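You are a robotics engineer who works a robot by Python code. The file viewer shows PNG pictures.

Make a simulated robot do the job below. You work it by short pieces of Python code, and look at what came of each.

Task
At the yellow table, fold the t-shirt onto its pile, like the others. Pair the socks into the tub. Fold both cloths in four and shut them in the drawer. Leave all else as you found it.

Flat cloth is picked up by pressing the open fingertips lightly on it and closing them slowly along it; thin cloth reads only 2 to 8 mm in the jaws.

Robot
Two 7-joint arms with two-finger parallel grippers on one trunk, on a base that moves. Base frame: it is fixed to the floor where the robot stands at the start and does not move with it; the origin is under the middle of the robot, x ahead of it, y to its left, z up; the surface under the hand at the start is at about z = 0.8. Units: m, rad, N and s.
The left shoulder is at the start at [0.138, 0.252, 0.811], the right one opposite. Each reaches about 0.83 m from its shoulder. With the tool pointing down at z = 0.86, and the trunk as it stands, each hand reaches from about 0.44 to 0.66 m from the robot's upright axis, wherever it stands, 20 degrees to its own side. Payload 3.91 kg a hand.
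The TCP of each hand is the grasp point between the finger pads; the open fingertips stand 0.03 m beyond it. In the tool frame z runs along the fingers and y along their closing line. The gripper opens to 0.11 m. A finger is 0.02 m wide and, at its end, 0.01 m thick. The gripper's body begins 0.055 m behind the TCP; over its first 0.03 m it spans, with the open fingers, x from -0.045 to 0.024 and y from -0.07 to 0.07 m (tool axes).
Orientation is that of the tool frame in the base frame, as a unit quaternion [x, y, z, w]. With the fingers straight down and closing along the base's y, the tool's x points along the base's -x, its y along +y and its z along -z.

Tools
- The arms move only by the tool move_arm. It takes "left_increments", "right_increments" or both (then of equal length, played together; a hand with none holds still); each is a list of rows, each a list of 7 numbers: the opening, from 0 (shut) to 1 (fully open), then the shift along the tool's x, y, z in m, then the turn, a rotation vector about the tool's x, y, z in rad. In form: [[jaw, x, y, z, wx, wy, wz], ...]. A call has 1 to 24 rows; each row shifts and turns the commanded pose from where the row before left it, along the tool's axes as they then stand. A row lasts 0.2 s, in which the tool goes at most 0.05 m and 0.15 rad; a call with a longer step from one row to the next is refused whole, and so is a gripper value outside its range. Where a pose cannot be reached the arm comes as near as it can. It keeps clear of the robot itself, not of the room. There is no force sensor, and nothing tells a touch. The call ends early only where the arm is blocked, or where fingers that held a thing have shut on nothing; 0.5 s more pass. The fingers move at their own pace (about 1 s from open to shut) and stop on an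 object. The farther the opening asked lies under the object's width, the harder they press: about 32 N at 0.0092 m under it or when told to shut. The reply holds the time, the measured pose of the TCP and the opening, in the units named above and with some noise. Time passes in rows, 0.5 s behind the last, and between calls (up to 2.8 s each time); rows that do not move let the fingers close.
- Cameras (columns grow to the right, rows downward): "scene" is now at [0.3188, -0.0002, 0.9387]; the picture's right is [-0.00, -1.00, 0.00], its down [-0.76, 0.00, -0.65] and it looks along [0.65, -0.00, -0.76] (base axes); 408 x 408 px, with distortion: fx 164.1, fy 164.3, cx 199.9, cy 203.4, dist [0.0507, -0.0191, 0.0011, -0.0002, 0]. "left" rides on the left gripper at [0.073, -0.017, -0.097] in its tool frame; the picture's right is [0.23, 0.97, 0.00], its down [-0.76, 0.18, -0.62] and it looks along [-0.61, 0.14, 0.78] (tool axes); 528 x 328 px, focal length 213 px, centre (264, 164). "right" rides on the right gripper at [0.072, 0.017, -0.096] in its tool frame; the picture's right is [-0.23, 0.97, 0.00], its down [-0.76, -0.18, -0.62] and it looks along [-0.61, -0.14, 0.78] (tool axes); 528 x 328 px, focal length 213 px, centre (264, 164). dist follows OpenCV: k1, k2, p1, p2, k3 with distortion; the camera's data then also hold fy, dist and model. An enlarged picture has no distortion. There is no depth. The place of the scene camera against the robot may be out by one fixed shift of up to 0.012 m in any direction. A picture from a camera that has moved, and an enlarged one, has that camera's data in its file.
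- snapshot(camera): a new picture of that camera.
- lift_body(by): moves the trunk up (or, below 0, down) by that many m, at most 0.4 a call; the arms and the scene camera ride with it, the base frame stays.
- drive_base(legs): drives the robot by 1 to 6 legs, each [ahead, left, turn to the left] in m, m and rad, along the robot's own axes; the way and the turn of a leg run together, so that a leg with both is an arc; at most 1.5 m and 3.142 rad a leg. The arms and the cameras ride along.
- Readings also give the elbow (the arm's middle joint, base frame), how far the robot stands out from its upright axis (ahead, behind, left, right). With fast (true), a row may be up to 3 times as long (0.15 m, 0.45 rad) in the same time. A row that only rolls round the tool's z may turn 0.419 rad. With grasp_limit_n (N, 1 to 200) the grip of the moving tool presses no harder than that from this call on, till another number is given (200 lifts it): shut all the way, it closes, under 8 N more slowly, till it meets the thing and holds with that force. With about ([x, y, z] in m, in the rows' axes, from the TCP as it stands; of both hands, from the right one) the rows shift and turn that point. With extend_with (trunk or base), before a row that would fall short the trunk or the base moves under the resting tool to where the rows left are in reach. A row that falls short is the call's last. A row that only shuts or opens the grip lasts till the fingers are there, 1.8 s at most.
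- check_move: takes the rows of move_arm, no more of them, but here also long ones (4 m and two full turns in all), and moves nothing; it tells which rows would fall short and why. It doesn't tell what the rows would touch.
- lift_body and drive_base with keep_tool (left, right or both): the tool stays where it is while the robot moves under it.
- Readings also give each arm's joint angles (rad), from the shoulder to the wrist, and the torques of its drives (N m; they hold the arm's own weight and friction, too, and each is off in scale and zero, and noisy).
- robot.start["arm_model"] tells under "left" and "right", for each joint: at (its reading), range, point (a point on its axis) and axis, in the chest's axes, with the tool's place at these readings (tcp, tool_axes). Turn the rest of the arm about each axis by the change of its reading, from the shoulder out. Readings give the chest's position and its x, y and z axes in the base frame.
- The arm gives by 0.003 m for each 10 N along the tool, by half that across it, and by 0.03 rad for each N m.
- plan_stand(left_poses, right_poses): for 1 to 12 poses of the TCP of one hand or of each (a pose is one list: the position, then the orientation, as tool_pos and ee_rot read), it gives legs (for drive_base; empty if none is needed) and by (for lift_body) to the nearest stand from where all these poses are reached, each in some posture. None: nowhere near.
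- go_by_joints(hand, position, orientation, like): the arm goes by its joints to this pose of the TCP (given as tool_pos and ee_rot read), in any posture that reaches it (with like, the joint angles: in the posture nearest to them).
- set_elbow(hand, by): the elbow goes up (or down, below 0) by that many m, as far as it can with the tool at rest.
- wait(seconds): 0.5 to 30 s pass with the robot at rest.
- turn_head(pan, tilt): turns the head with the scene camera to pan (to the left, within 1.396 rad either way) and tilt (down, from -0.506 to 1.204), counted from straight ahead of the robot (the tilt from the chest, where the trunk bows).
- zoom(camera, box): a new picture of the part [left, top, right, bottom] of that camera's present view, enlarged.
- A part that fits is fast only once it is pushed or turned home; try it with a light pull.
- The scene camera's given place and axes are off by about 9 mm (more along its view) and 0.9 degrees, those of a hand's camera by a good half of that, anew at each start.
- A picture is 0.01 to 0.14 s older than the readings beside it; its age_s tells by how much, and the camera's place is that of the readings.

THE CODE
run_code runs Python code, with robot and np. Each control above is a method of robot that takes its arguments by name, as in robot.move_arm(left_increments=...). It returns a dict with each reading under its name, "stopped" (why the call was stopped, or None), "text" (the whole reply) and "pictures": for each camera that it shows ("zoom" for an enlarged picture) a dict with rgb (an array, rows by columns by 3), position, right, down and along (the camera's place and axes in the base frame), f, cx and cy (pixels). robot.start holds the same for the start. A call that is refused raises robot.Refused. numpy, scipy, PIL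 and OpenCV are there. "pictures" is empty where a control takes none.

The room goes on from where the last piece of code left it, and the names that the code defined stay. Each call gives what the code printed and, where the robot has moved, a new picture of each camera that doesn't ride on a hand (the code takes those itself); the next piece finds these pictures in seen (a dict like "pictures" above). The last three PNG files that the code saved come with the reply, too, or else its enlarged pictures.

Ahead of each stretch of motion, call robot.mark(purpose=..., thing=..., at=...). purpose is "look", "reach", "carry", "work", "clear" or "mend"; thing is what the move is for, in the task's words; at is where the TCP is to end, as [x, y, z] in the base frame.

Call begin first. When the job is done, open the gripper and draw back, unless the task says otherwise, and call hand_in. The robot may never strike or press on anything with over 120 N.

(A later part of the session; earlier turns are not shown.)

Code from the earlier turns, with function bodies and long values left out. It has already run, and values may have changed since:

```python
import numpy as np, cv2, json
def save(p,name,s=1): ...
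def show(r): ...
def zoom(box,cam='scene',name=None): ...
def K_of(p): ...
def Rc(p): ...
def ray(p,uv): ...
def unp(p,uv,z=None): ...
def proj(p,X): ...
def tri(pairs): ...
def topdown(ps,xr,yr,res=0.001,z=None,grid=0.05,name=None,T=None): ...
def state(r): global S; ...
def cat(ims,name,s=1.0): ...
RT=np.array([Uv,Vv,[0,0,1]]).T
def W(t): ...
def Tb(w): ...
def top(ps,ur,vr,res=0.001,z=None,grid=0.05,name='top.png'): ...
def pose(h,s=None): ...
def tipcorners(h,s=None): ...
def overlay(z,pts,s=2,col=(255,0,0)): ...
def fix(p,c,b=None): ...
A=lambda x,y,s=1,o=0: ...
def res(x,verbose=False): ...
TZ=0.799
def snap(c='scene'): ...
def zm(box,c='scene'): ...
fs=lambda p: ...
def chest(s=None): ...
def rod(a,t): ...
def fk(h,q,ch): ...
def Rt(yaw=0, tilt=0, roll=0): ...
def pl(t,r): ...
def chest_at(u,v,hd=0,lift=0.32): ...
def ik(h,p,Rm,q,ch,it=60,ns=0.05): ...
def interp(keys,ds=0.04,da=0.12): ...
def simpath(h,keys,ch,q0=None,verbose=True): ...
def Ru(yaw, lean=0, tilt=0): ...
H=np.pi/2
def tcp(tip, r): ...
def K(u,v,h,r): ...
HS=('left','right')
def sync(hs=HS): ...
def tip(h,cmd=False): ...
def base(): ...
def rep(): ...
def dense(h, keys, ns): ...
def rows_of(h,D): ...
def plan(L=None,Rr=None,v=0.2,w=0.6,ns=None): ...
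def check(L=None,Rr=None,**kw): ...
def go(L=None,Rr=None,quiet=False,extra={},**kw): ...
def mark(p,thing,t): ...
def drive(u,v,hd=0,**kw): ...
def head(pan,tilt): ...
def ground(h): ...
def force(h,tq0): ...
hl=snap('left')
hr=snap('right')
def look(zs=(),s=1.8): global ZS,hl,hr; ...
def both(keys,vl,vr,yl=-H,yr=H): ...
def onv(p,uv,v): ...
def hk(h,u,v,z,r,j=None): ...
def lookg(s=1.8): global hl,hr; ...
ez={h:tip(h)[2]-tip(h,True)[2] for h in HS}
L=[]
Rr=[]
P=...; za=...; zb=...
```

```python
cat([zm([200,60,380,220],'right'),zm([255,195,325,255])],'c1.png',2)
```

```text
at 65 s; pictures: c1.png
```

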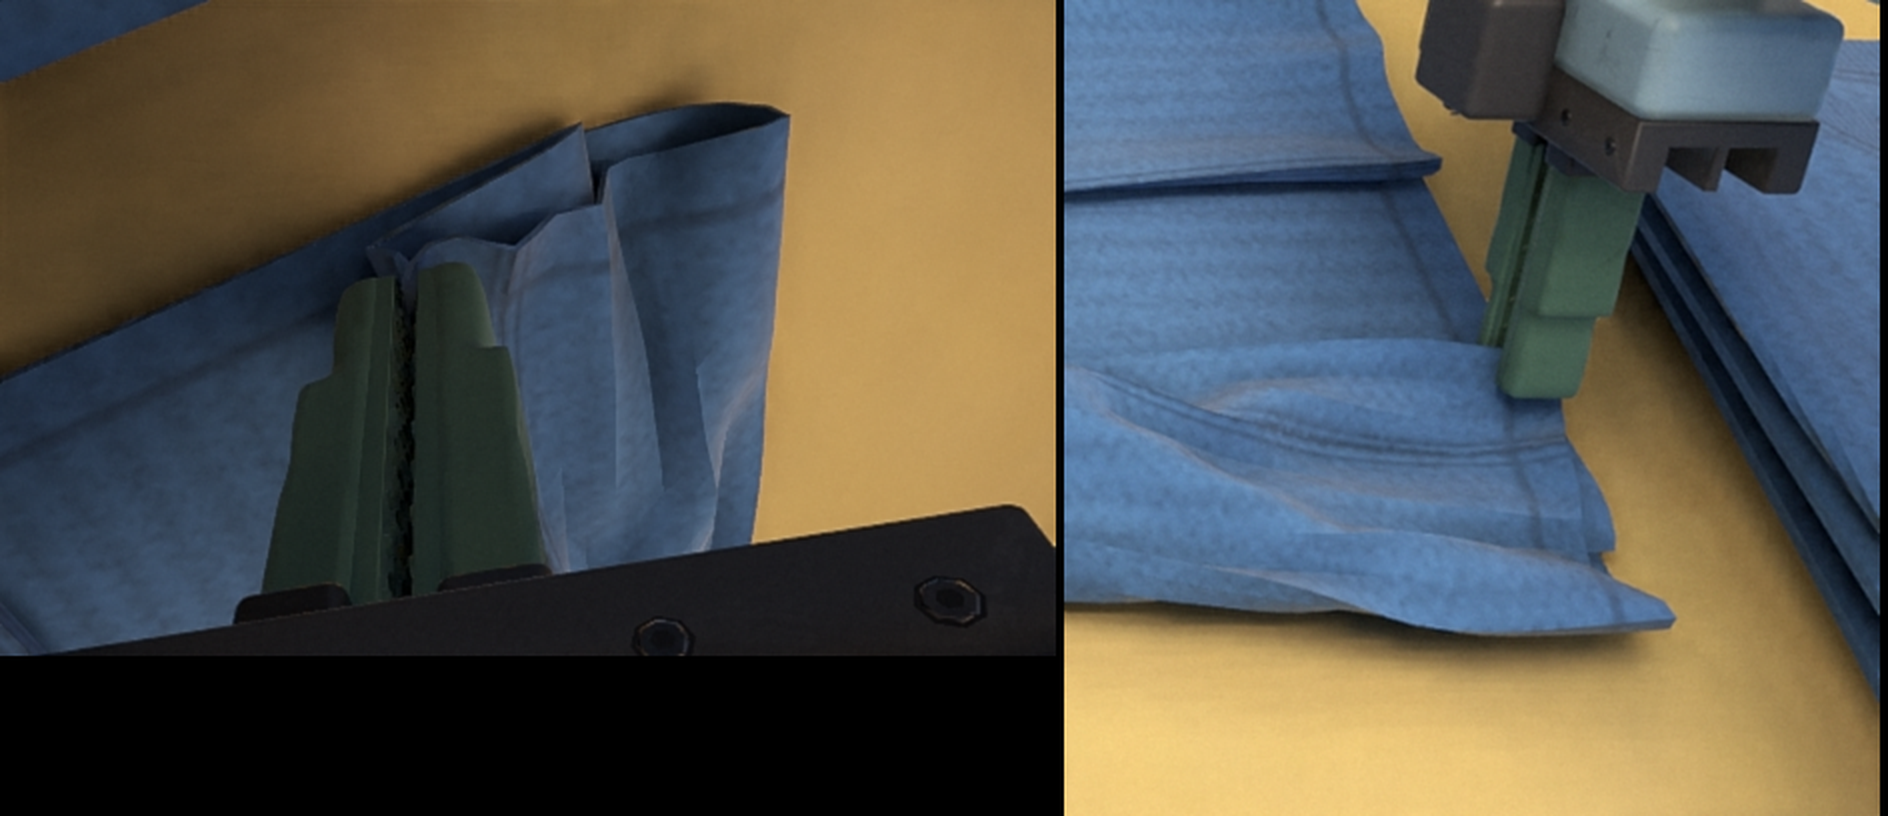

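```python
mark('work','fold the t-shirt: lay the second side flat',(0.345,-1.403,0.012))
go([hk('left',0.433,-0.893,0.016,Ru(-H)),hk('left',0.435,-0.893,0.016,Ru(-H),0.03),hk('left',0.455,-0.893,0.022,Ru(-H,0.15),0.03),hk('left',0.47,-0.893,0.04,Ru(-H,0.3),0.03)],
   [hk('right',0.345,-1.403,0.016,Ru(H,-0.1)),hk('right',0.347,-1.403,0.016,Ru(H,0.1),0.035),hk('right',0.375,-1.403,0.016,Ru(H,0.25),0.035),hk('right',0.405,-1.403,0.03,Ru(H,0.25),0.035)],ns=[3,3,3,2])
mark('clear','the t-shirt',(0.42,-0.92,0.14))
go([hk('left',0.42,-0.92,0.14,Ru(-H,0.1),0.045)],[hk('right',0.36,-1.42,0.13,Ru(H,0.1),0.045)],ns=[4])
look(); P=snap(); za=zm([80,170,220,310]); zb=zm([210,170,350,310]); top([P,za,zb],(0.05,0.65),(-1.55,-0.6),res=0.0007)
```

```text
left tip [ 0.4713 -0.8926  0.0465] err mm [1.3 0.3 0.2] rot [ 0.002 -0.003  0.001] w 0.0303 q [1.934, 0.305, -1.656, 0.906, 1.381, -1.173, -0.918] tq [27.45, 0.43, 6.32, -0.62, -0.15, 0.22, 0.09]
right tip [ 0.4047 -1.4031  0.0305] err mm [-0.3  0.1  0.5] rot [-0.006  0.002  0.001] w 0.0351 q [1.929, 0.759, -1.691, 1.285, 1.408, -1.154, -0.993] tq [12.47, -0.48, 11.07, -0.85, -0.32, -0.14, 0.23]
t 67.6 base [-0.2482 -1.0767  0.001 ] chest z 1.1474 stopped None
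left tip [ 0.4203 -0.9197  0.1465] err mm [0.4 0.2 0.3] rot [ 0.002  0.002 -0.   ] w 0.0453 q [2.091, 0.29, -1.602, 0.97, 1.562, -1.513, -0.892] tq [27.25, -0.34, 7.43, -1.42, 0.05, -0.07, 0.02]
right tip [ 0.3591 -1.4205  0.1301] err mm [-0.9 -0.5  0. ] rot [ 0.    -0.002 -0.003] w 0.0453 q [2.096, 0.852, -1.646, 1.389, 1.564, -1.463, -1.026] tq [12.34, -3.67, 11.83, -0.81, -0.15, -0.34, 0.29]
t 68.9 base [-0.2482 -1.0768  0.001 ] chest z 1.1486 stopped None
at 69 s; pictures: scene, c1.png, top.png
```

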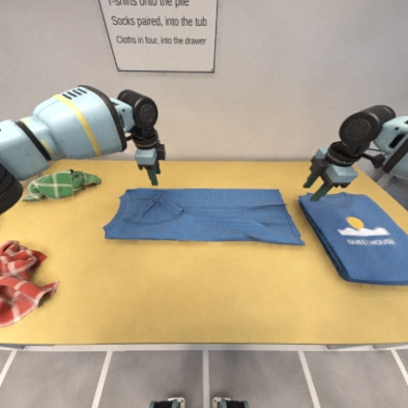

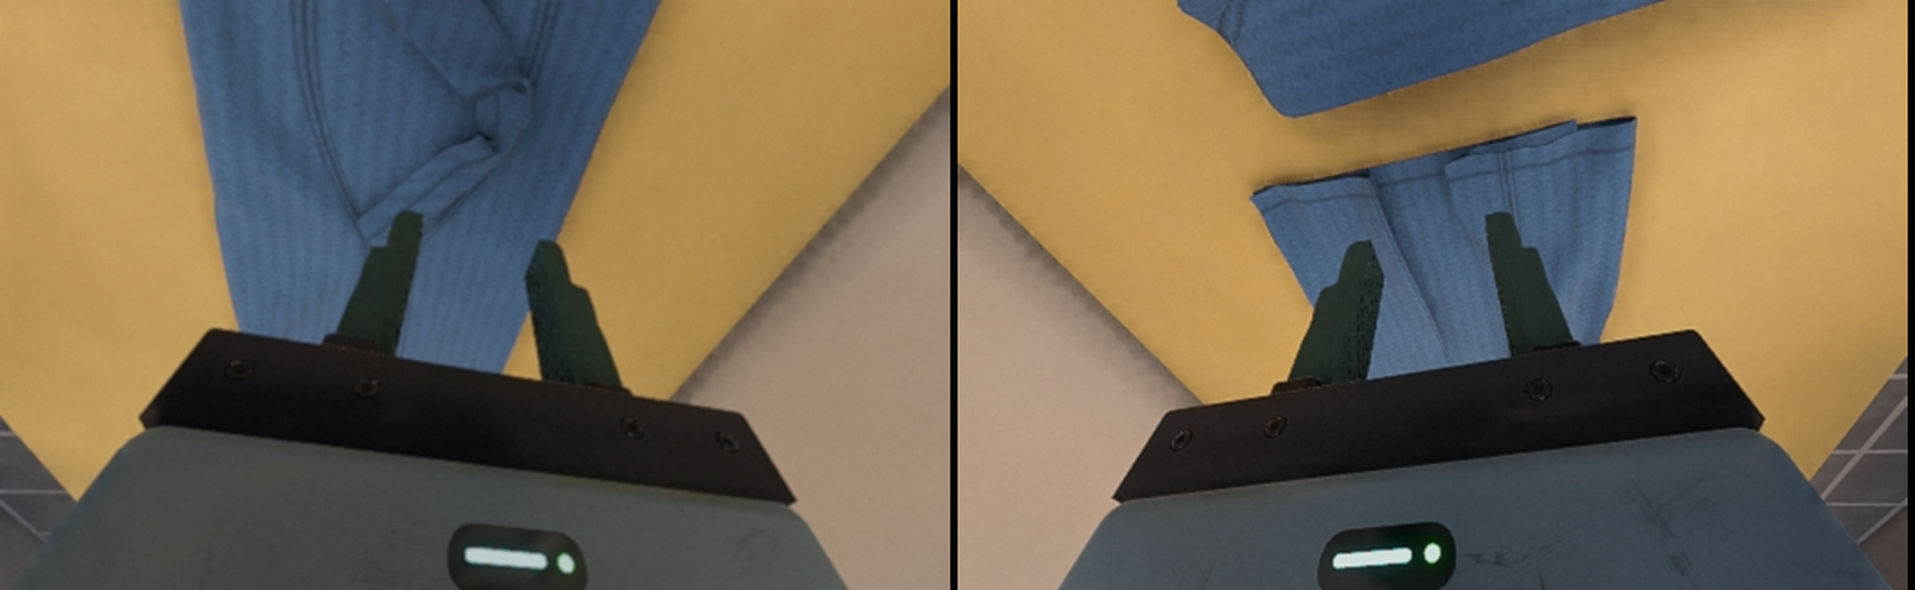

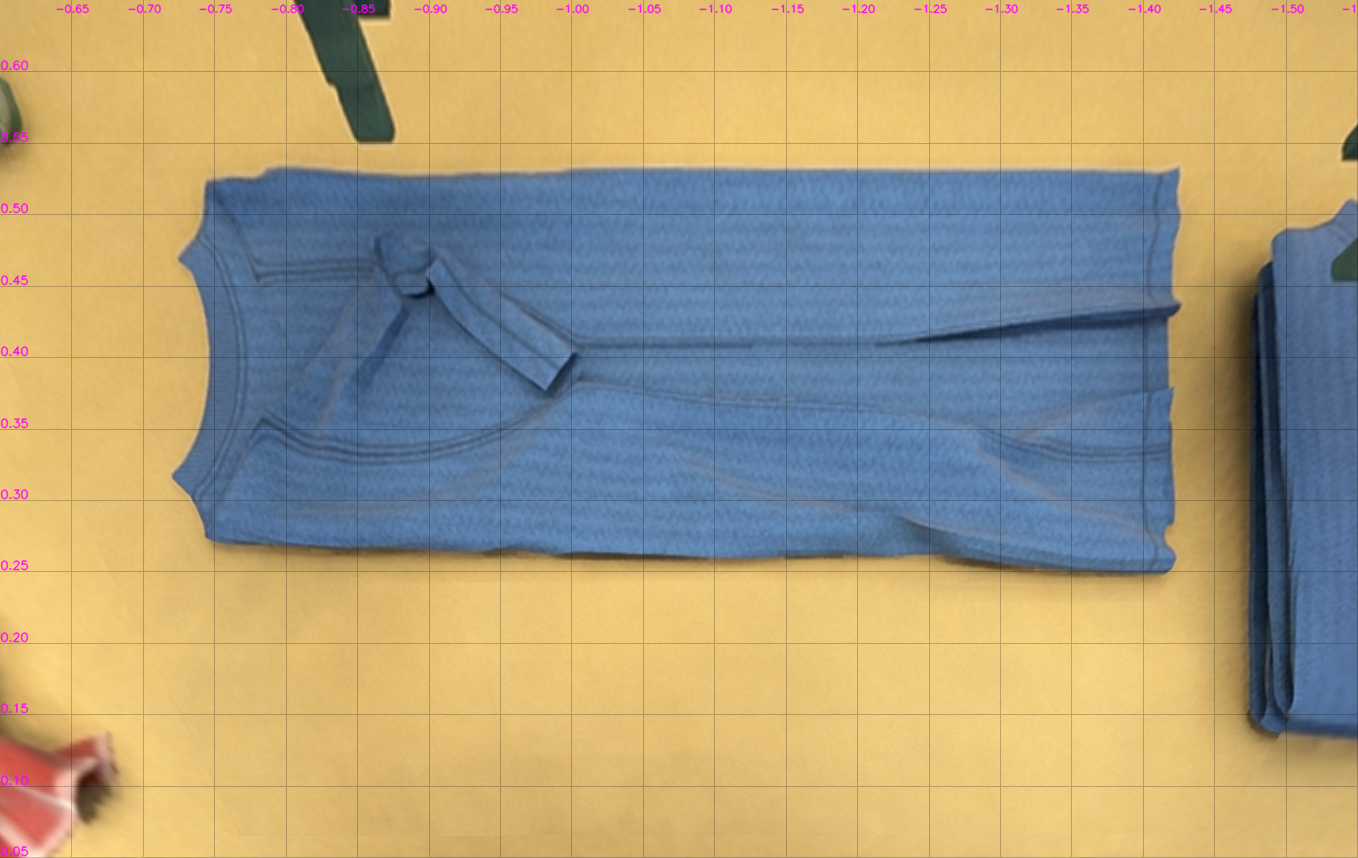

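```python
for hd in (0,-0.25):
    print('heading',hd)
    for h,u in (('left',0.508),('right',0.286)):
        v0=-0.955+(0.1 if hd else 0)
        ch=chest_at(-0.18,v0,hd)
        q=simpath(h,[K(u,-0.755,0,Rt(0,0.25)),K(u,-0.88,0.22,Rt(0,0.3))],ch)
        ch=chest_at(-0.18,v0-0.40,hd)
        q=simpath(h,[K(u,-1.39,0.02,Rt(0,0.25))],ch,q)
```

```text
heading 0
l [ 0.5  -0.76  0.83] err 0.000 0.00 (max 0.000 0.00) q [ 1.78  0.41 -1.49  1.04  1.22 -1.24  0.67] elb [ 0.19 -0.6   1.06]
l [ 0.5  -0.88  1.05] err 0.000 0.00 (max 0.000 0.00) q [ 2.12  0.16 -1.41  0.98  1.32 -1.56  0.8 ] elb [ 0.22 -0.68  1.17]
l [ 0.5  -1.39  0.85] err 0.002 0.00 (max 0.002 0.00) q [ 1.84 -0.37 -1.47  0.19  1.23 -1.21  0.6 ] elb [ 0.18 -1.25  1.08]
r [ 0.28 -0.76  0.83] err 0.000 0.00 (max 0.000 0.00) q [ 1.75 -0.38 -1.65  1.05  1.07 -1.44  1.49] elb [ 0.17 -1.05  1.05]
r [ 0.28 -0.88  1.05] err 0.000 0.00 (max 0.000 0.00) q [ 2.21  0.03 -1.47  1.65  1.45 -1.67  1.61] elb [ 0.21 -1.19  1.2 ]
r [ 0.28 -1.39  0.85] err 0.000 0.00 (max 0.000 0.00) q [ 1.93  0.34 -1.78  1.89  1.14 -1.39  1.63] elb [ 0.21 -1.69  1.1 ]
heading -0.25
l [ 0.5  -0.76  0.83] err 0.000 0.00 (max 0.000 0.00) q [ 1.76  0.64 -1.5   1.34  1.16 -1.29  1.  ] elb [ 0.25 -0.52  1.06]
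l [ 0.5  -0.88  1.05] err 0.000 0.00 (max 0.000 0.00) q [ 2.13  0.34 -1.44  1.17  1.32 -1.61  1.06] elb [ 0.28 -0.63  1.17]
l [ 0.5  -1.39  0.85] err 0.000 0.00 (max 0.000 0.00) q [ 1.84 -0.12 -1.52  0.52  1.21 -1.29  0.93] elb [ 0.24 -1.17  1.08]
r [ 0.28 -0.76  0.83] err 0.000 0.00 (max 0.000 0.00) q [ 1.73 -0.36 -1.66  1.21  1.05 -1.43  1.37] elb [ 0.13 -1.05  1.05]
r [ 0.28 -0.88  1.05] err 0.000 0.00 (max 0.000 0.00) q [ 2.19  0.03 -1.45  1.67  1.44 -1.63  1.39] elb [ 0.14 -1.18  1.19]
r [ 0.28 -1.39  0.85] err 0.000 0.00 (max 0.000 0.00) q [ 1.9   0.32 -1.73  1.81  1.15 -1.33  1.31] elb [ 0.11 -1.67  1.09]
at 69 s; pictures: none, as the robot has not moved
```

```python
mark('reach','the t-shirt: shoulder corners',(0.508,-0.755,0.03))
drive(-0.18,-0.825,-0.25)
print(tip('left'),tip('right'))
T0=0.22
L=[hk('left',0.53,-0.70,0.11,Rt(-0.6,0.15),0.04),hk('left',0.508,-0.755,0.025,Rt(0,T0),0.04)]
Rr=[hk('right',0.30,-0.93,0.12,Rt(0.6,0.15),0.04),hk('right',0.286,-0.755,0.025,Rt(0,T0),0.04)]
if 'every' in check(L,Rr):
    go(L,Rr,w=0.7)
lookg(); P=snap(); save(P,'scene.png',2)
```

```text
base [-0.1836 -0.8235 -0.245 ] None
[ 0.5044 -0.8431  0.1461] [ 0.3202 -1.3121  0.1297]
check 17 rows: every row is in reach
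left tip [ 0.5084 -0.7543  0.0311] err mm [ 0.5  0.8 -0.1] rot [-0.002  0.003 -0.002] w 0.0393 q [1.909, 0.55, -1.66, 1.264, 1.332, -1.272, 1.012] tq [25.37, 0.69, 8.1, -0.44, -0.02, 0.06, 0.01]
right tip [ 0.2863 -0.7538  0.0255] err mm [0.4 1.2 0.5] rot [-0.002  0.003 -0.002] w 0.0423 q [1.897, -0.272, -1.745, 1.316, 1.262, -1.365, 1.401] tq [10.6, -4.08, 11.15, 0.28, -0.44, -0.25, 0.22]
t 75.4 base [-0.1835 -0.8231 -0.245 ] chest z 1.1495 stopped None
at 76 s; pictures: scene, c1.png, scene.png
```

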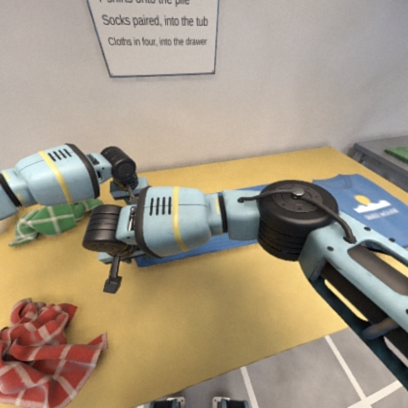

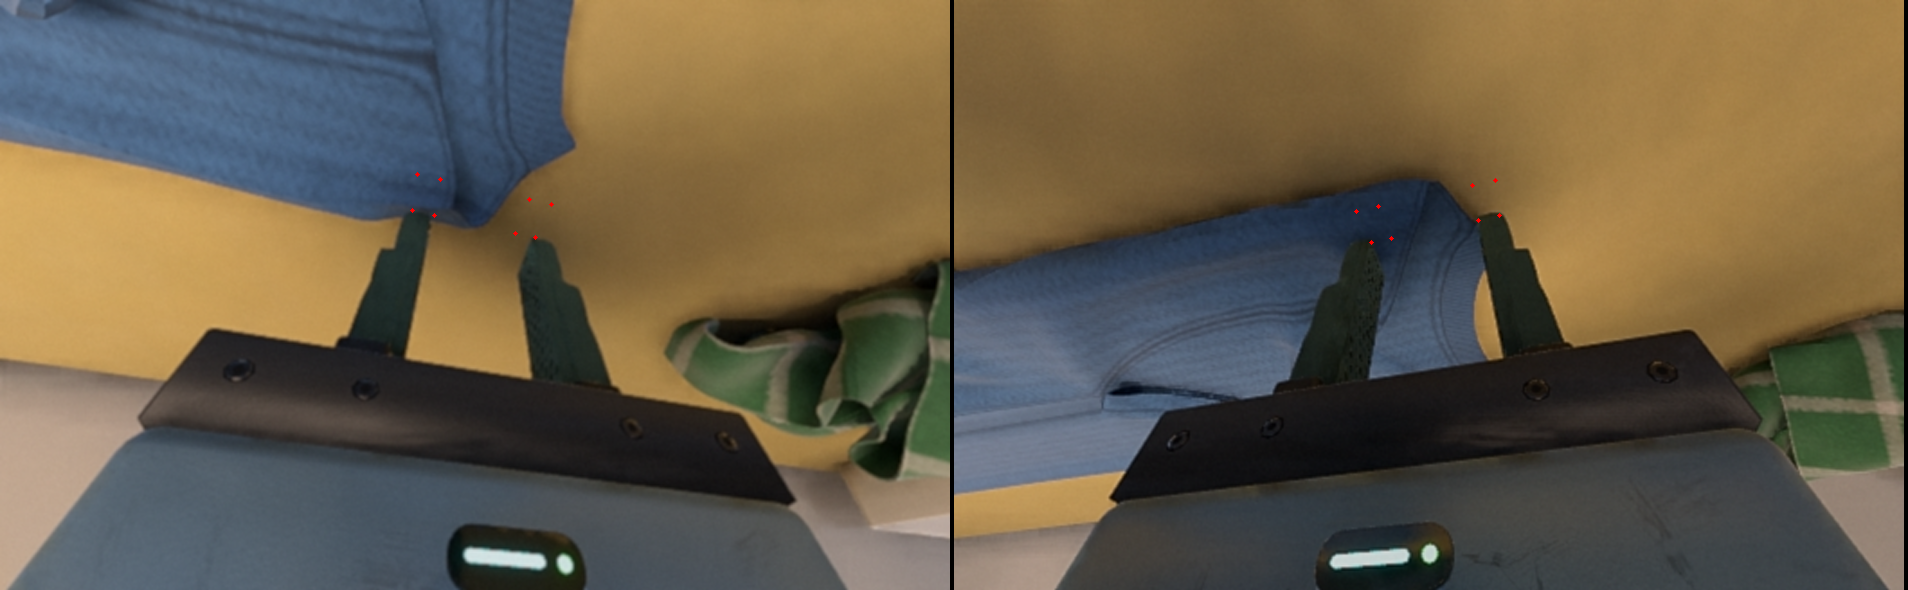

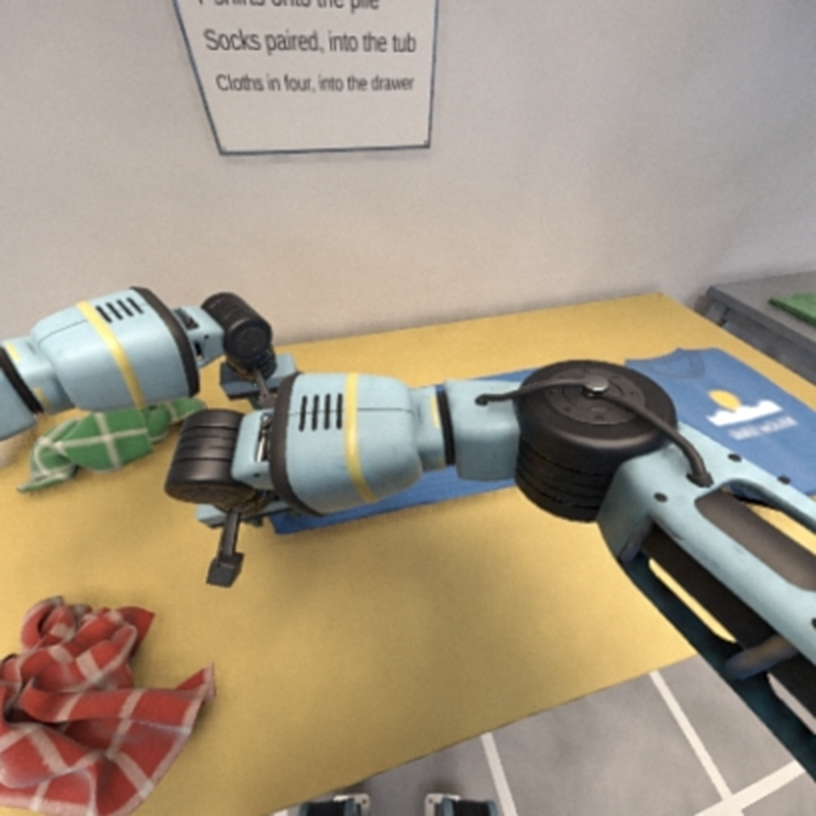

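```python
mark('reach','the t-shirt: shoulder corners',(0.506,-0.756,0))
rr=Rt(0,T0,0.06)
go([hk('left',0.506,-0.757,0.0,rr)],[hk('right',0.285,-0.756,0.0,rr)],ns=[3])
ez={h:tip(h)[2]-tip(h,True)[2] for h in HS}; print(ez)
if min(ez.values())>0.0012:
    mark('work','pinch the t-shirt at its shoulders',(0.506,-0.774,0))
    r0=Rt(0,T0,0.02)
    go([hk('left',0.506,-0.769,0,r0,0.016),hk('left',0.506,-0.773,0,r0,0),hk('left',0.506,-0.773,0,r0,0)],
       [hk('right',0.285,-0.769,0,r0,0.016),hk('right',0.285,-0.773,0,r0,0),hk('right',0.285,-0.773,0,r0,0)],ns=[5,1,1])
look()
```

```text
left tip [ 0.5062 -0.7558  0.0101] err mm [0.1 1.2 3.9] rot [-0.003 -0.003  0.001] w 0.0393 q [1.857, 0.574, -1.644, 1.272, 1.321, -1.192, 1.0] tq [18.87, 0.4, 5.54, 0.27, 0.17, -0.19, 0.03]
right tip [ 0.2856 -0.7547  0.0033] err mm [0.4 1.2 3.3] rot [ 0.001 -0.008  0.004] w 0.0423 q [1.712, -0.297, -1.625, 1.253, 1.033, -1.518, 1.335] tq [8.3, -7.73, 7.93, 1.37, 0.16, -0.24, 0.28]
t 77.5 base [-0.1835 -0.8231 -0.245 ] chest z 1.1497 stopped None
{'left': np.float64(0.003903592588037297), 'right': np.float64(0.0033248094494673364)}
left tip [ 0.5063 -0.7715  0.011 ] err mm [0.3 1.7 4.8] rot [-0.008 -0.001 -0.004] w 0.0024 q [1.866, 0.513, -1.649, 1.229, 1.309, -1.229, 1.019] tq [18.36, -0.4, 5.56, -0.55, 0.18, -0.03, -0.02]
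right tip [ 0.285  -0.7701  0.004 ] err mm [-0.1  2.8  4. ] rot [ 0.004 -0.002 -0.001] w 0.0075 q [1.705, -0.218, -1.606, 1.342, 1.033, -1.499, 1.339] tq [9.08, -4.39, 7.82, 1.07, -0.09, -0.73, 0.23]
t 79.1 base [-0.1835 -0.8231 -0.245 ] chest z 1.1495 stopped None
at 79 s; pictures: scene, c1.png
```

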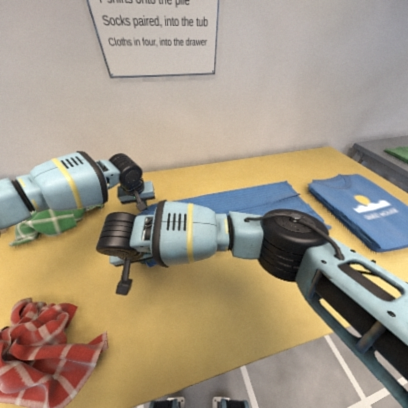

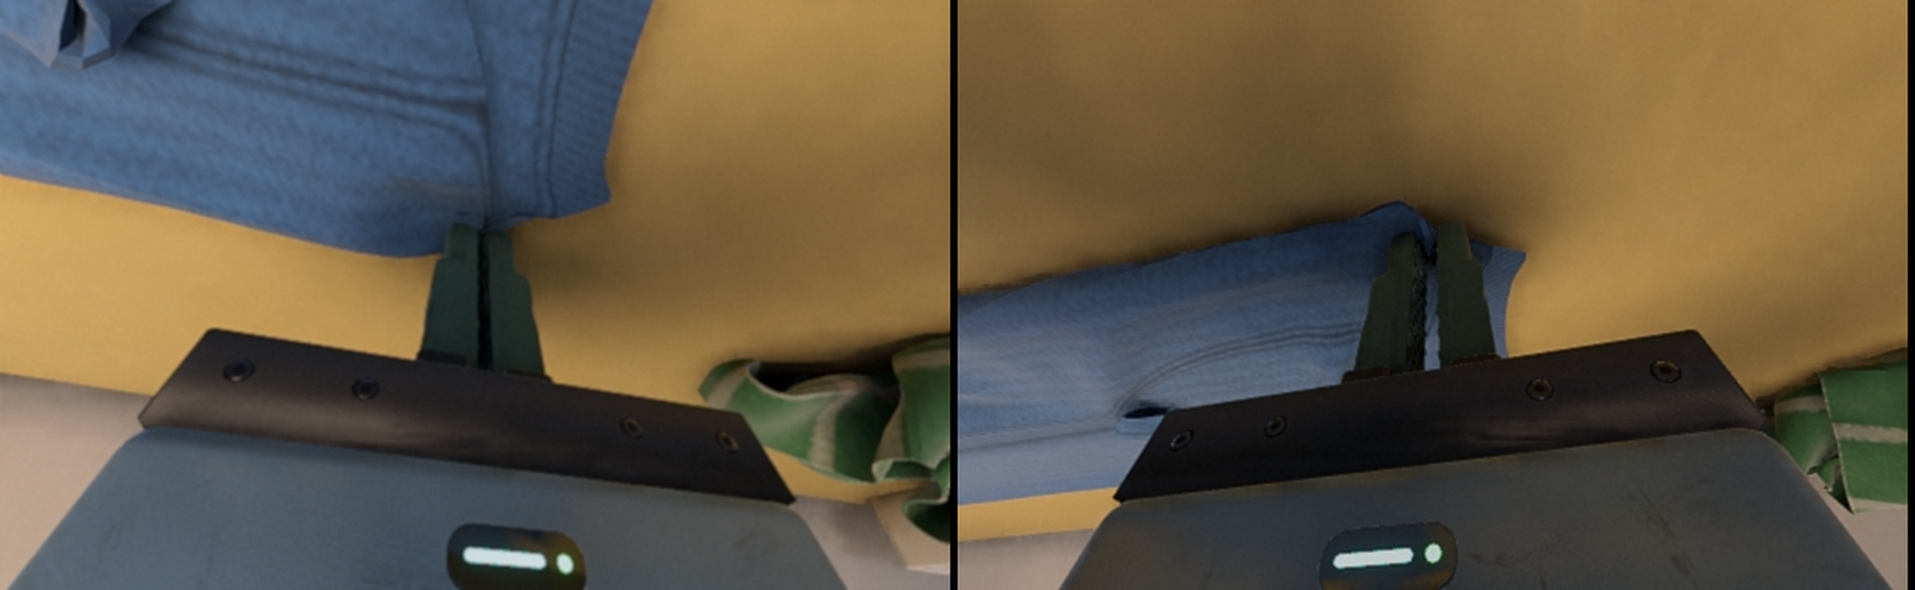

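```python
mark('work','fold the t-shirt in half',(0.506,-0.87,0.22))
go([hk('left',0.506,-0.785,0.07,Rt(0,T0,0))],[hk('right',0.285,-0.785,0.07,Rt(0,T0,0))],v=0.1)
look(); cat([zm([200,60,340,200],'left'),zm([200,60,340,200],'right')],'c2.png',1.8)
```

```text
left tip [ 0.5045 -0.7846  0.0755] err mm [-1.5  0.5 -0.7] rot [-0.004 -0.    -0.002] w 0.0024 q [1.983, 0.499, -1.639, 1.269, 1.367, -1.353, 1.051] tq [25.62, 0.29, 8.19, -0.82, -0.15, 0.1, 0.07]
right tip [ 0.2857 -0.7841  0.0706] err mm [0.8 0.8 0.6] rot [0.002 0.003 0.001] w 0.003 q [1.813, -0.161, -1.508, 1.461, 1.129, -1.593, 1.349] tq [10.47, -6.14, 11.1, 1.81, -0.31, -0.3, 0.24]
t 81.4 base [-0.1835 -0.8231 -0.245 ] chest z 1.1478 stopped None
at 82 s; pictures: scene, c1.png, c2.png
```

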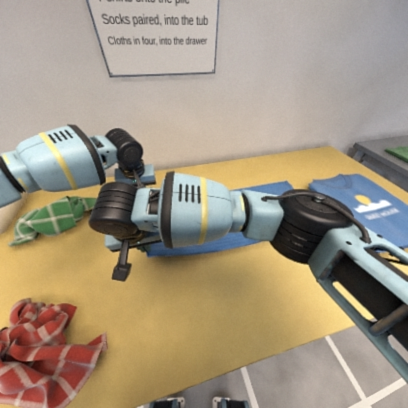

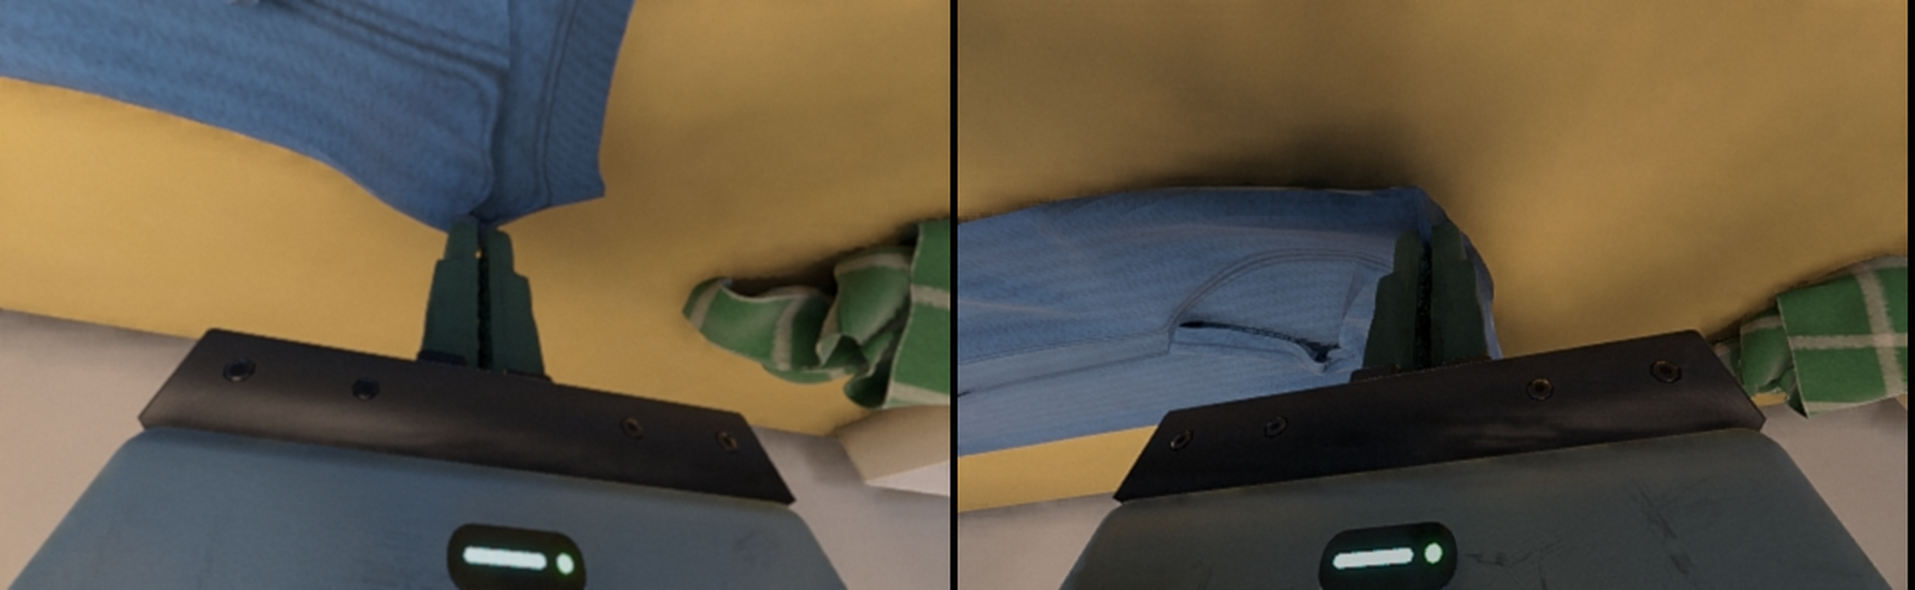

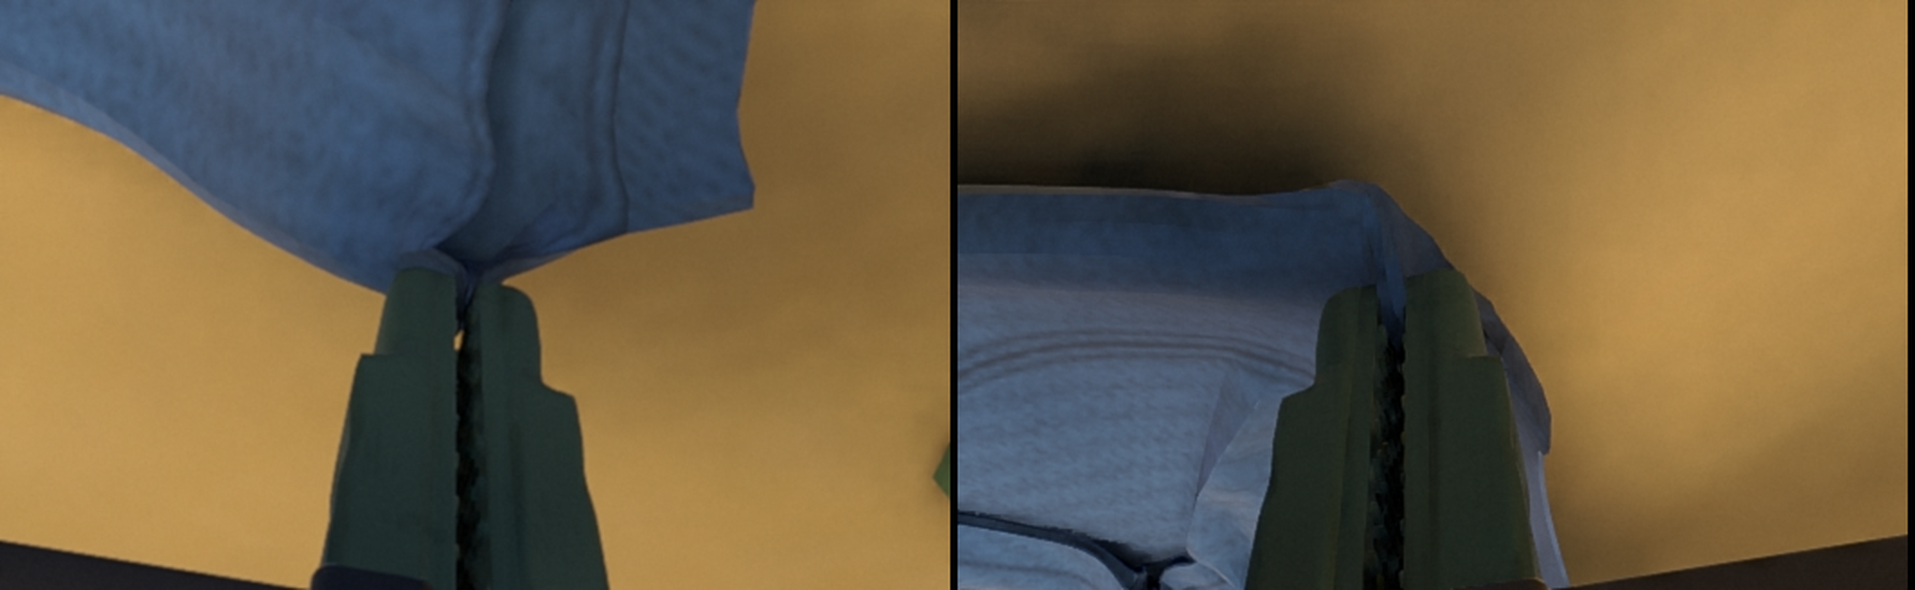

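```python
L=[hk('left',0.512,-0.825,0.16,Rt(0,0.26)),hk('left',0.514,-0.875,0.225,Rt(0,0.3))]; Rr=[hk('right',0.28,-0.825,0.16,Rt(0,0.26)),hk('right',0.279,-0.875,0.225,Rt(0,0.3))]
if 'every' in check(L,Rr,v=0.15):
    go(L,Rr,v=0.15)
    mark('work','fold the t-shirt in half',(0.514,-1.385,0.03))
    b=base(); drive(b[0],b[1]-0.40,b[2])
    print(tip('left'),tip('right'))
    look(); P=snap(); save(P,'scene.png',2)
```

```text
check 7 rows: every row is in reach
left tip [ 0.5129 -0.8742  0.2318] err mm [-1.   0.8  0.6] rot [-0.002  0.003  0.003] w 0.0024 q [2.21, 0.232, -1.569, 1.018, 1.44, -1.545, 1.03] tq [27.72, -0.28, 7.33, -2.29, -0.24, 0.07, -0.04]
right tip [ 0.279  -0.8742  0.2259] err mm [0.1 0.7 0.9] rot [-0.     0.005  0.001] w 0.003 q [2.075, 0.091, -1.33, 1.745, 1.361, -1.751, 1.36] tq [10.89, -1.76, 12.36, -0.89, -0.14, -0.31, 0.29]
t 84.3 base [-0.1835 -0.8231 -0.245 ] chest z 1.1492 stopped None
base [-0.1829 -1.2322 -0.25  ] None
[ 0.5113 -1.2843  0.231 ] [ 0.2773 -1.2848  0.2256]
at 89 s; pictures: scene, c1.png, scene.png
```

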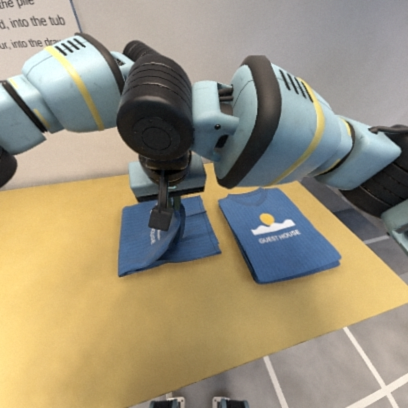

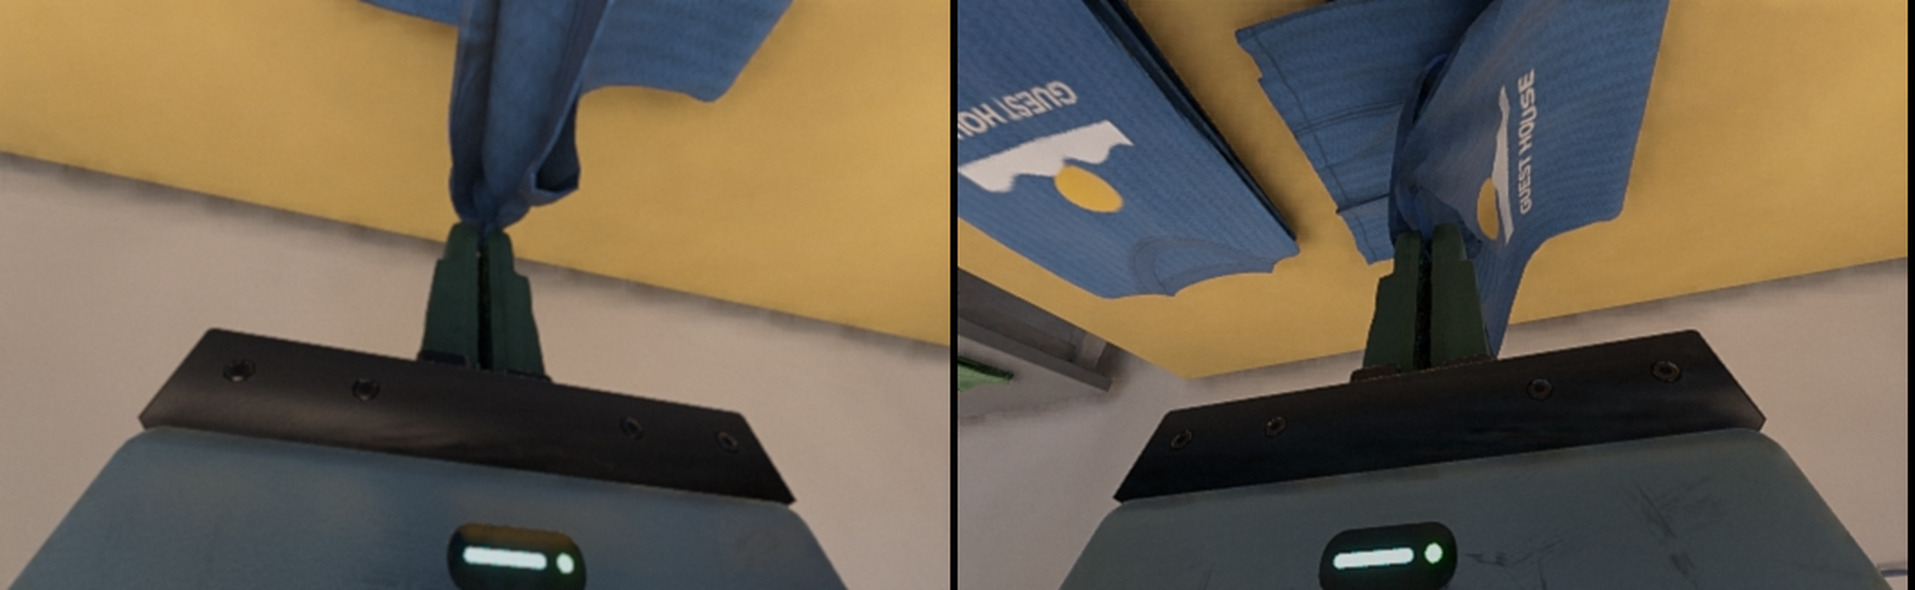

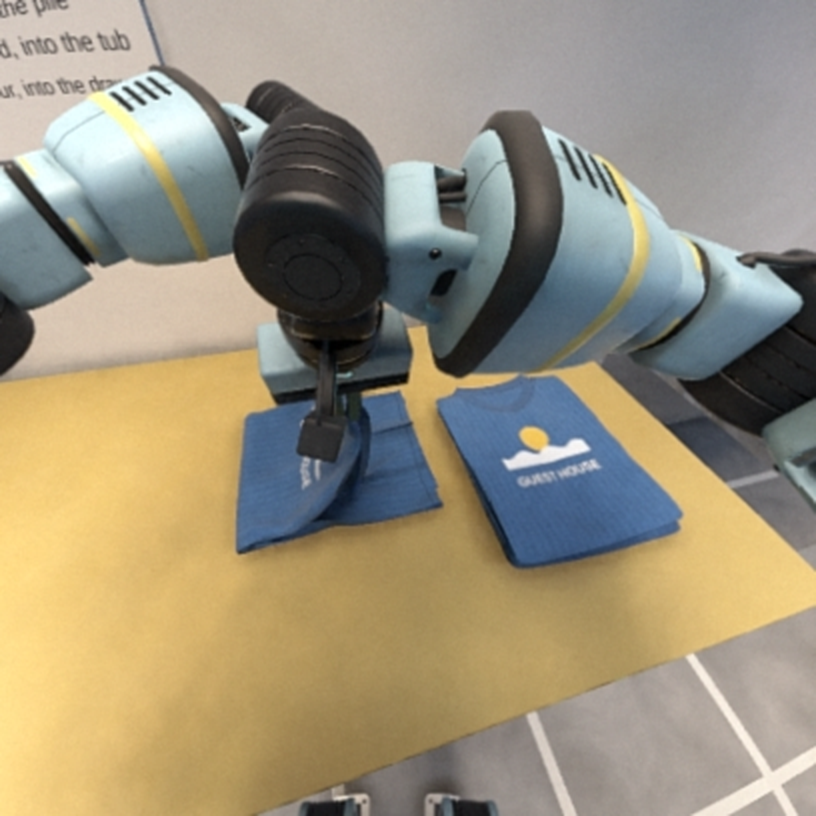

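```python
print(Tb(unp(P,np.array([(238,552),(246,416),(442,506),(400,392)])/2,TZ+0.005)))
L=[hk('left',0.514,-1.345,0.13,Rt(0,0.3,0.1)),hk('left',0.514,-1.385,0.035,Rt(0,0.3,0.2))]; Rr=[hk('right',0.279,-1.345,0.13,Rt(0,0.3,0.1)),hk('right',0.279,-1.385,0.035,Rt(0,0.3,0.2))]
print(Rt(0,0.3,0.2).apply([0,0,1])@RT)
L=[hk('left',0.514,-1.345,0.13,Rt(0,0.3,-0.05)),hk('left',0.514,-1.385,0.035,Rt(0,0.32,-0.1))]; Rr=[hk('right',0.279,-1.345,0.13,Rt(0,0.3,-0.05)),hk('right',0.279,-1.385,0.035,Rt(0,0.32,-0.1))]
if 'every' in check(L,Rr,v=0.12):
    go(L,Rr,v=0.12)
    look(); P=snap(); za=zm([100,180,240,300]); cat([za],'c2.png',2); top([P,za],(0.15,0.62),(-1.6,-1.0),res=0.0006)
```

```text
[[ 0.2566 -1.1033  0.804 ]
 [ 0.5265 -1.0968  0.804 ]
 [ 0.2498 -1.4098  0.804 ]
 [ 0.5196 -1.4097  0.804 ]]
[ 0.2896 -0.1987 -0.9363]
check 10 rows: left hand would fall short: row 9, 10 (row 9: the arm is stretched; short by 0.007 m and 0.0 rad; the last pose is in reach with the trunk moved by -0.1 m; with extend_with the robot looks for a place from which the rows are in reach)
at 89 s; pictures: scene
```

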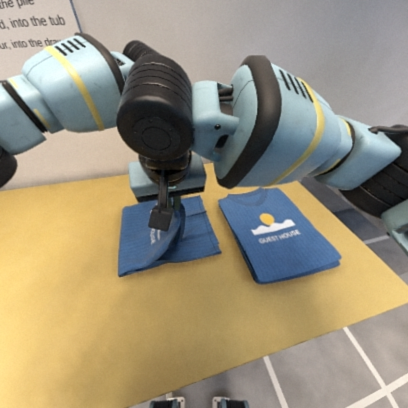

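```python
b=base(); drive(b[0],b[1]-0.09,b[2],keep_tool='both'); print(tip('left'),tip('right'))
L=[hk('left',0.514,-1.355,0.13,Rt(0,0.28,-0.08)),hk('left',0.514,-1.405,0.035,Rt(0,0.25,-0.2))]; Rr=[hk('right',0.279,-1.355,0.13,Rt(0,0.28,-0.08)),hk('right',0.279,-1.405,0.035,Rt(0,0.25,-0.2))]
if 'every' in check(L,Rr,v=0.12):
    go(L,Rr,v=0.12)
    look(); P=snap(); za=zm([80,180,220,300]); cat([za],'c2.png',2); top([P,za],(0.15,0.62),(-1.6,-1.0),res=0.0006)
```

```text
base [-0.1831 -1.3182 -0.244 ] None
[ 0.5099 -1.2826  0.2316] [ 0.2759 -1.2827  0.2254]
check 10 rows: every row is in reach
left tip [ 0.5137 -1.4044  0.0412] err mm [-0.3  0.4  0. ] rot [ 0.005  0.001 -0.001] w 0.0024 q [1.909, -0.155, -1.698, 0.408, 1.297, -1.405, 0.892] tq [28.57, -0.81, 2.92, -1.43, -0.27, 0.0, 0.01]
right tip [ 0.2795 -1.4038  0.0347] err mm [ 0.5  1.2 -0.3] rot [ 0.    -0.001  0.003] w 0.003 q [1.726, 0.318, -1.515, 1.813, 1.108, -1.326, 1.229] tq [11.38, -3.41, 12.17, 1.92, -0.11, -0.2, 0.3]
t 95.4 base [-0.1831 -1.3183 -0.244 ] chest z 1.1483 stopped None
at 97 s; pictures: scene, c1.png, c2.png, top.png
```

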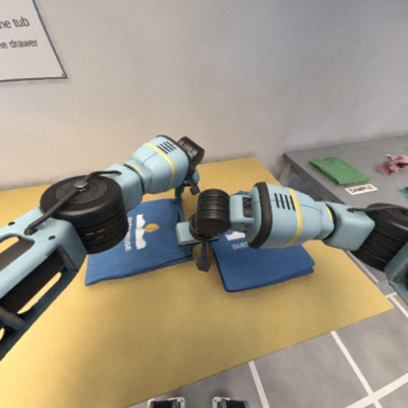

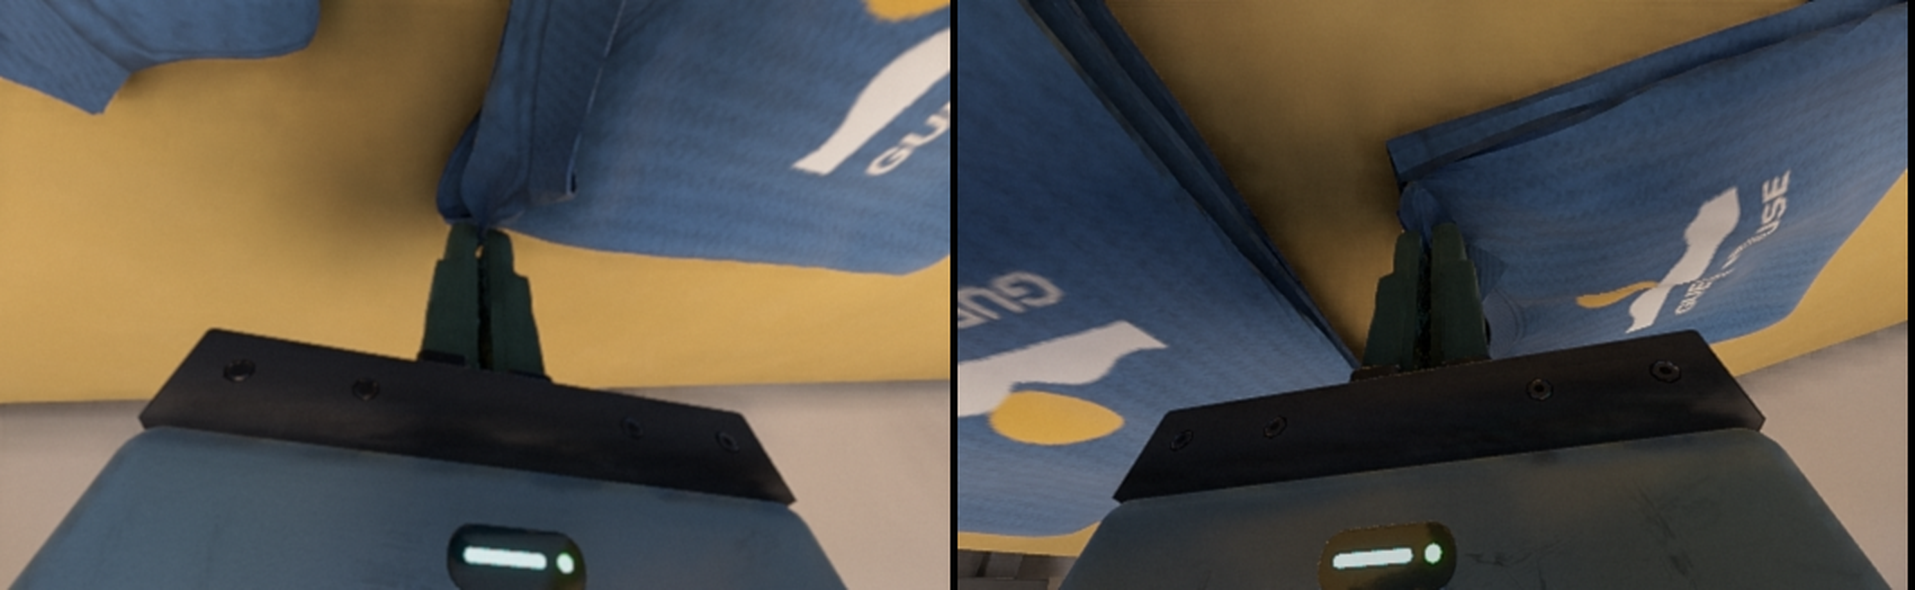

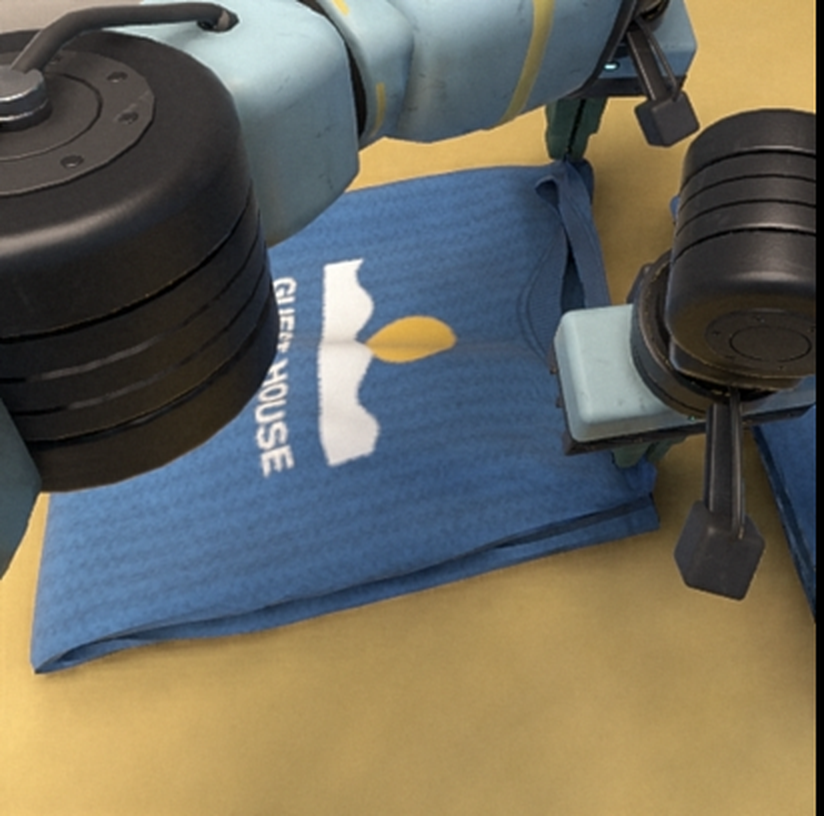

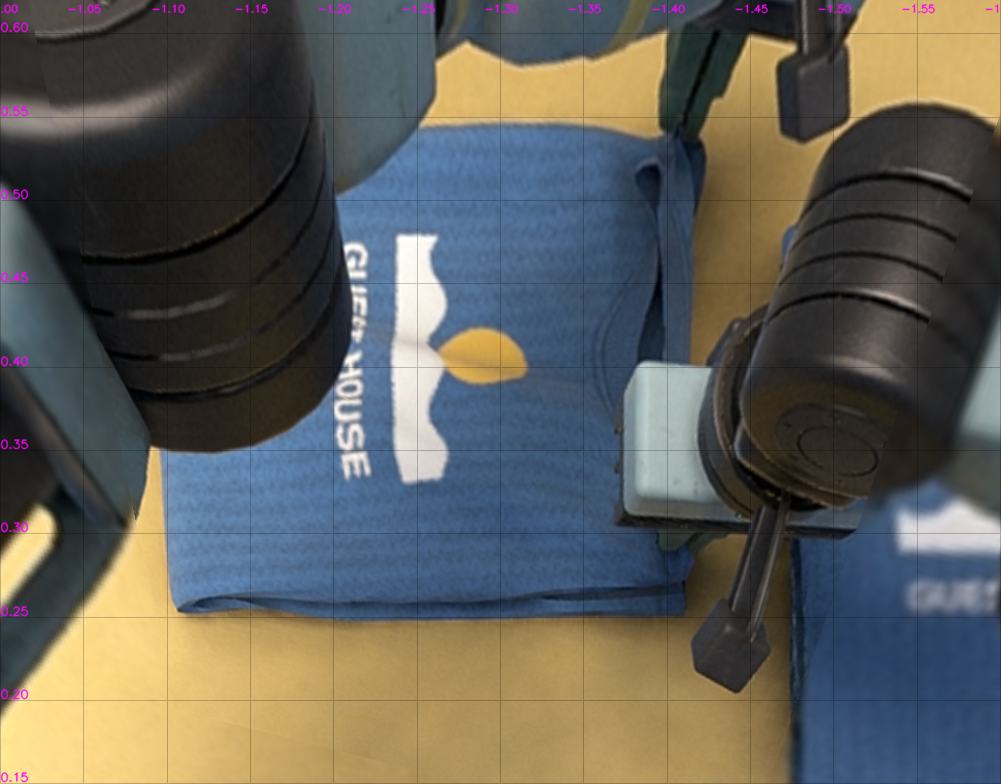

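```python
L=[hk('left',0.521,-1.418,0.022,Rt(0,0.36,-0.2)),hk('left',0.521,-1.419,0.022,Rt(0,0.36,-0.2),0.026),hk('left',0.52,-1.435,0.035,Rt(0,0.38,-0.1),0.026),hk('left',0.50,-1.44,0.10,Rt(-0.3,0.3,0),0.035)]
Rr=[hk('right',0.272,-1.418,0.022,Rt(0,0.3,-0.35)),hk('right',0.272,-1.419,0.022,Rt(0,0.3,-0.35),0.026),hk('right',0.272,-1.435,0.035,Rt(0,0.3,-0.3),0.026),hk('right',0.26,-1.46,0.10,Rt(-0.3,0.2,0),0.035)]
if 'every' in check(L,Rr,ns=[3,2,2,4]):
    mark('work','fold the t-shirt in half',L[0]); go(L[:1],Rr[:1],ns=[3],quiet=True)
    mark('clear','the t-shirt',L[-1]); go(L[1:],Rr[1:],ns=[2,2,4])
    look(); P=snap(); za=zm([80,180,220,300]); cat([za],'c2.png',2); top([P,za],(0.15,0.62),(-1.6,-1.0),res=0.0006)
```

```text
check 11 rows: every row is in reach
left tip [ 0.5002 -1.4386  0.1053] err mm [ 0.3  1.4 -0.9] rot [ 0.001  0.001 -0.002] w 0.0354 q [2.012, 0.115, -1.62, 0.939, 1.368, -1.306, 0.801] tq [27.43, 0.02, 6.95, -0.53, -0.13, 0.16, 0.04]
right tip [ 0.2607 -1.4588  0.1006] err mm [0.8 1.3 0.6] rot [-0.002  0.001 -0.006] w 0.036 q [1.868, 0.319, -1.463, 1.88, 1.236, -1.677, 1.583] tq [11.12, -2.51, 11.7, 0.45, -0.3, -0.33, 0.25]
t 104.2 base [-0.1832 -1.3183 -0.244 ] chest z 1.1483 stopped None
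at 104 s; pictures: scene, c1.png, c2.png, top.png
```

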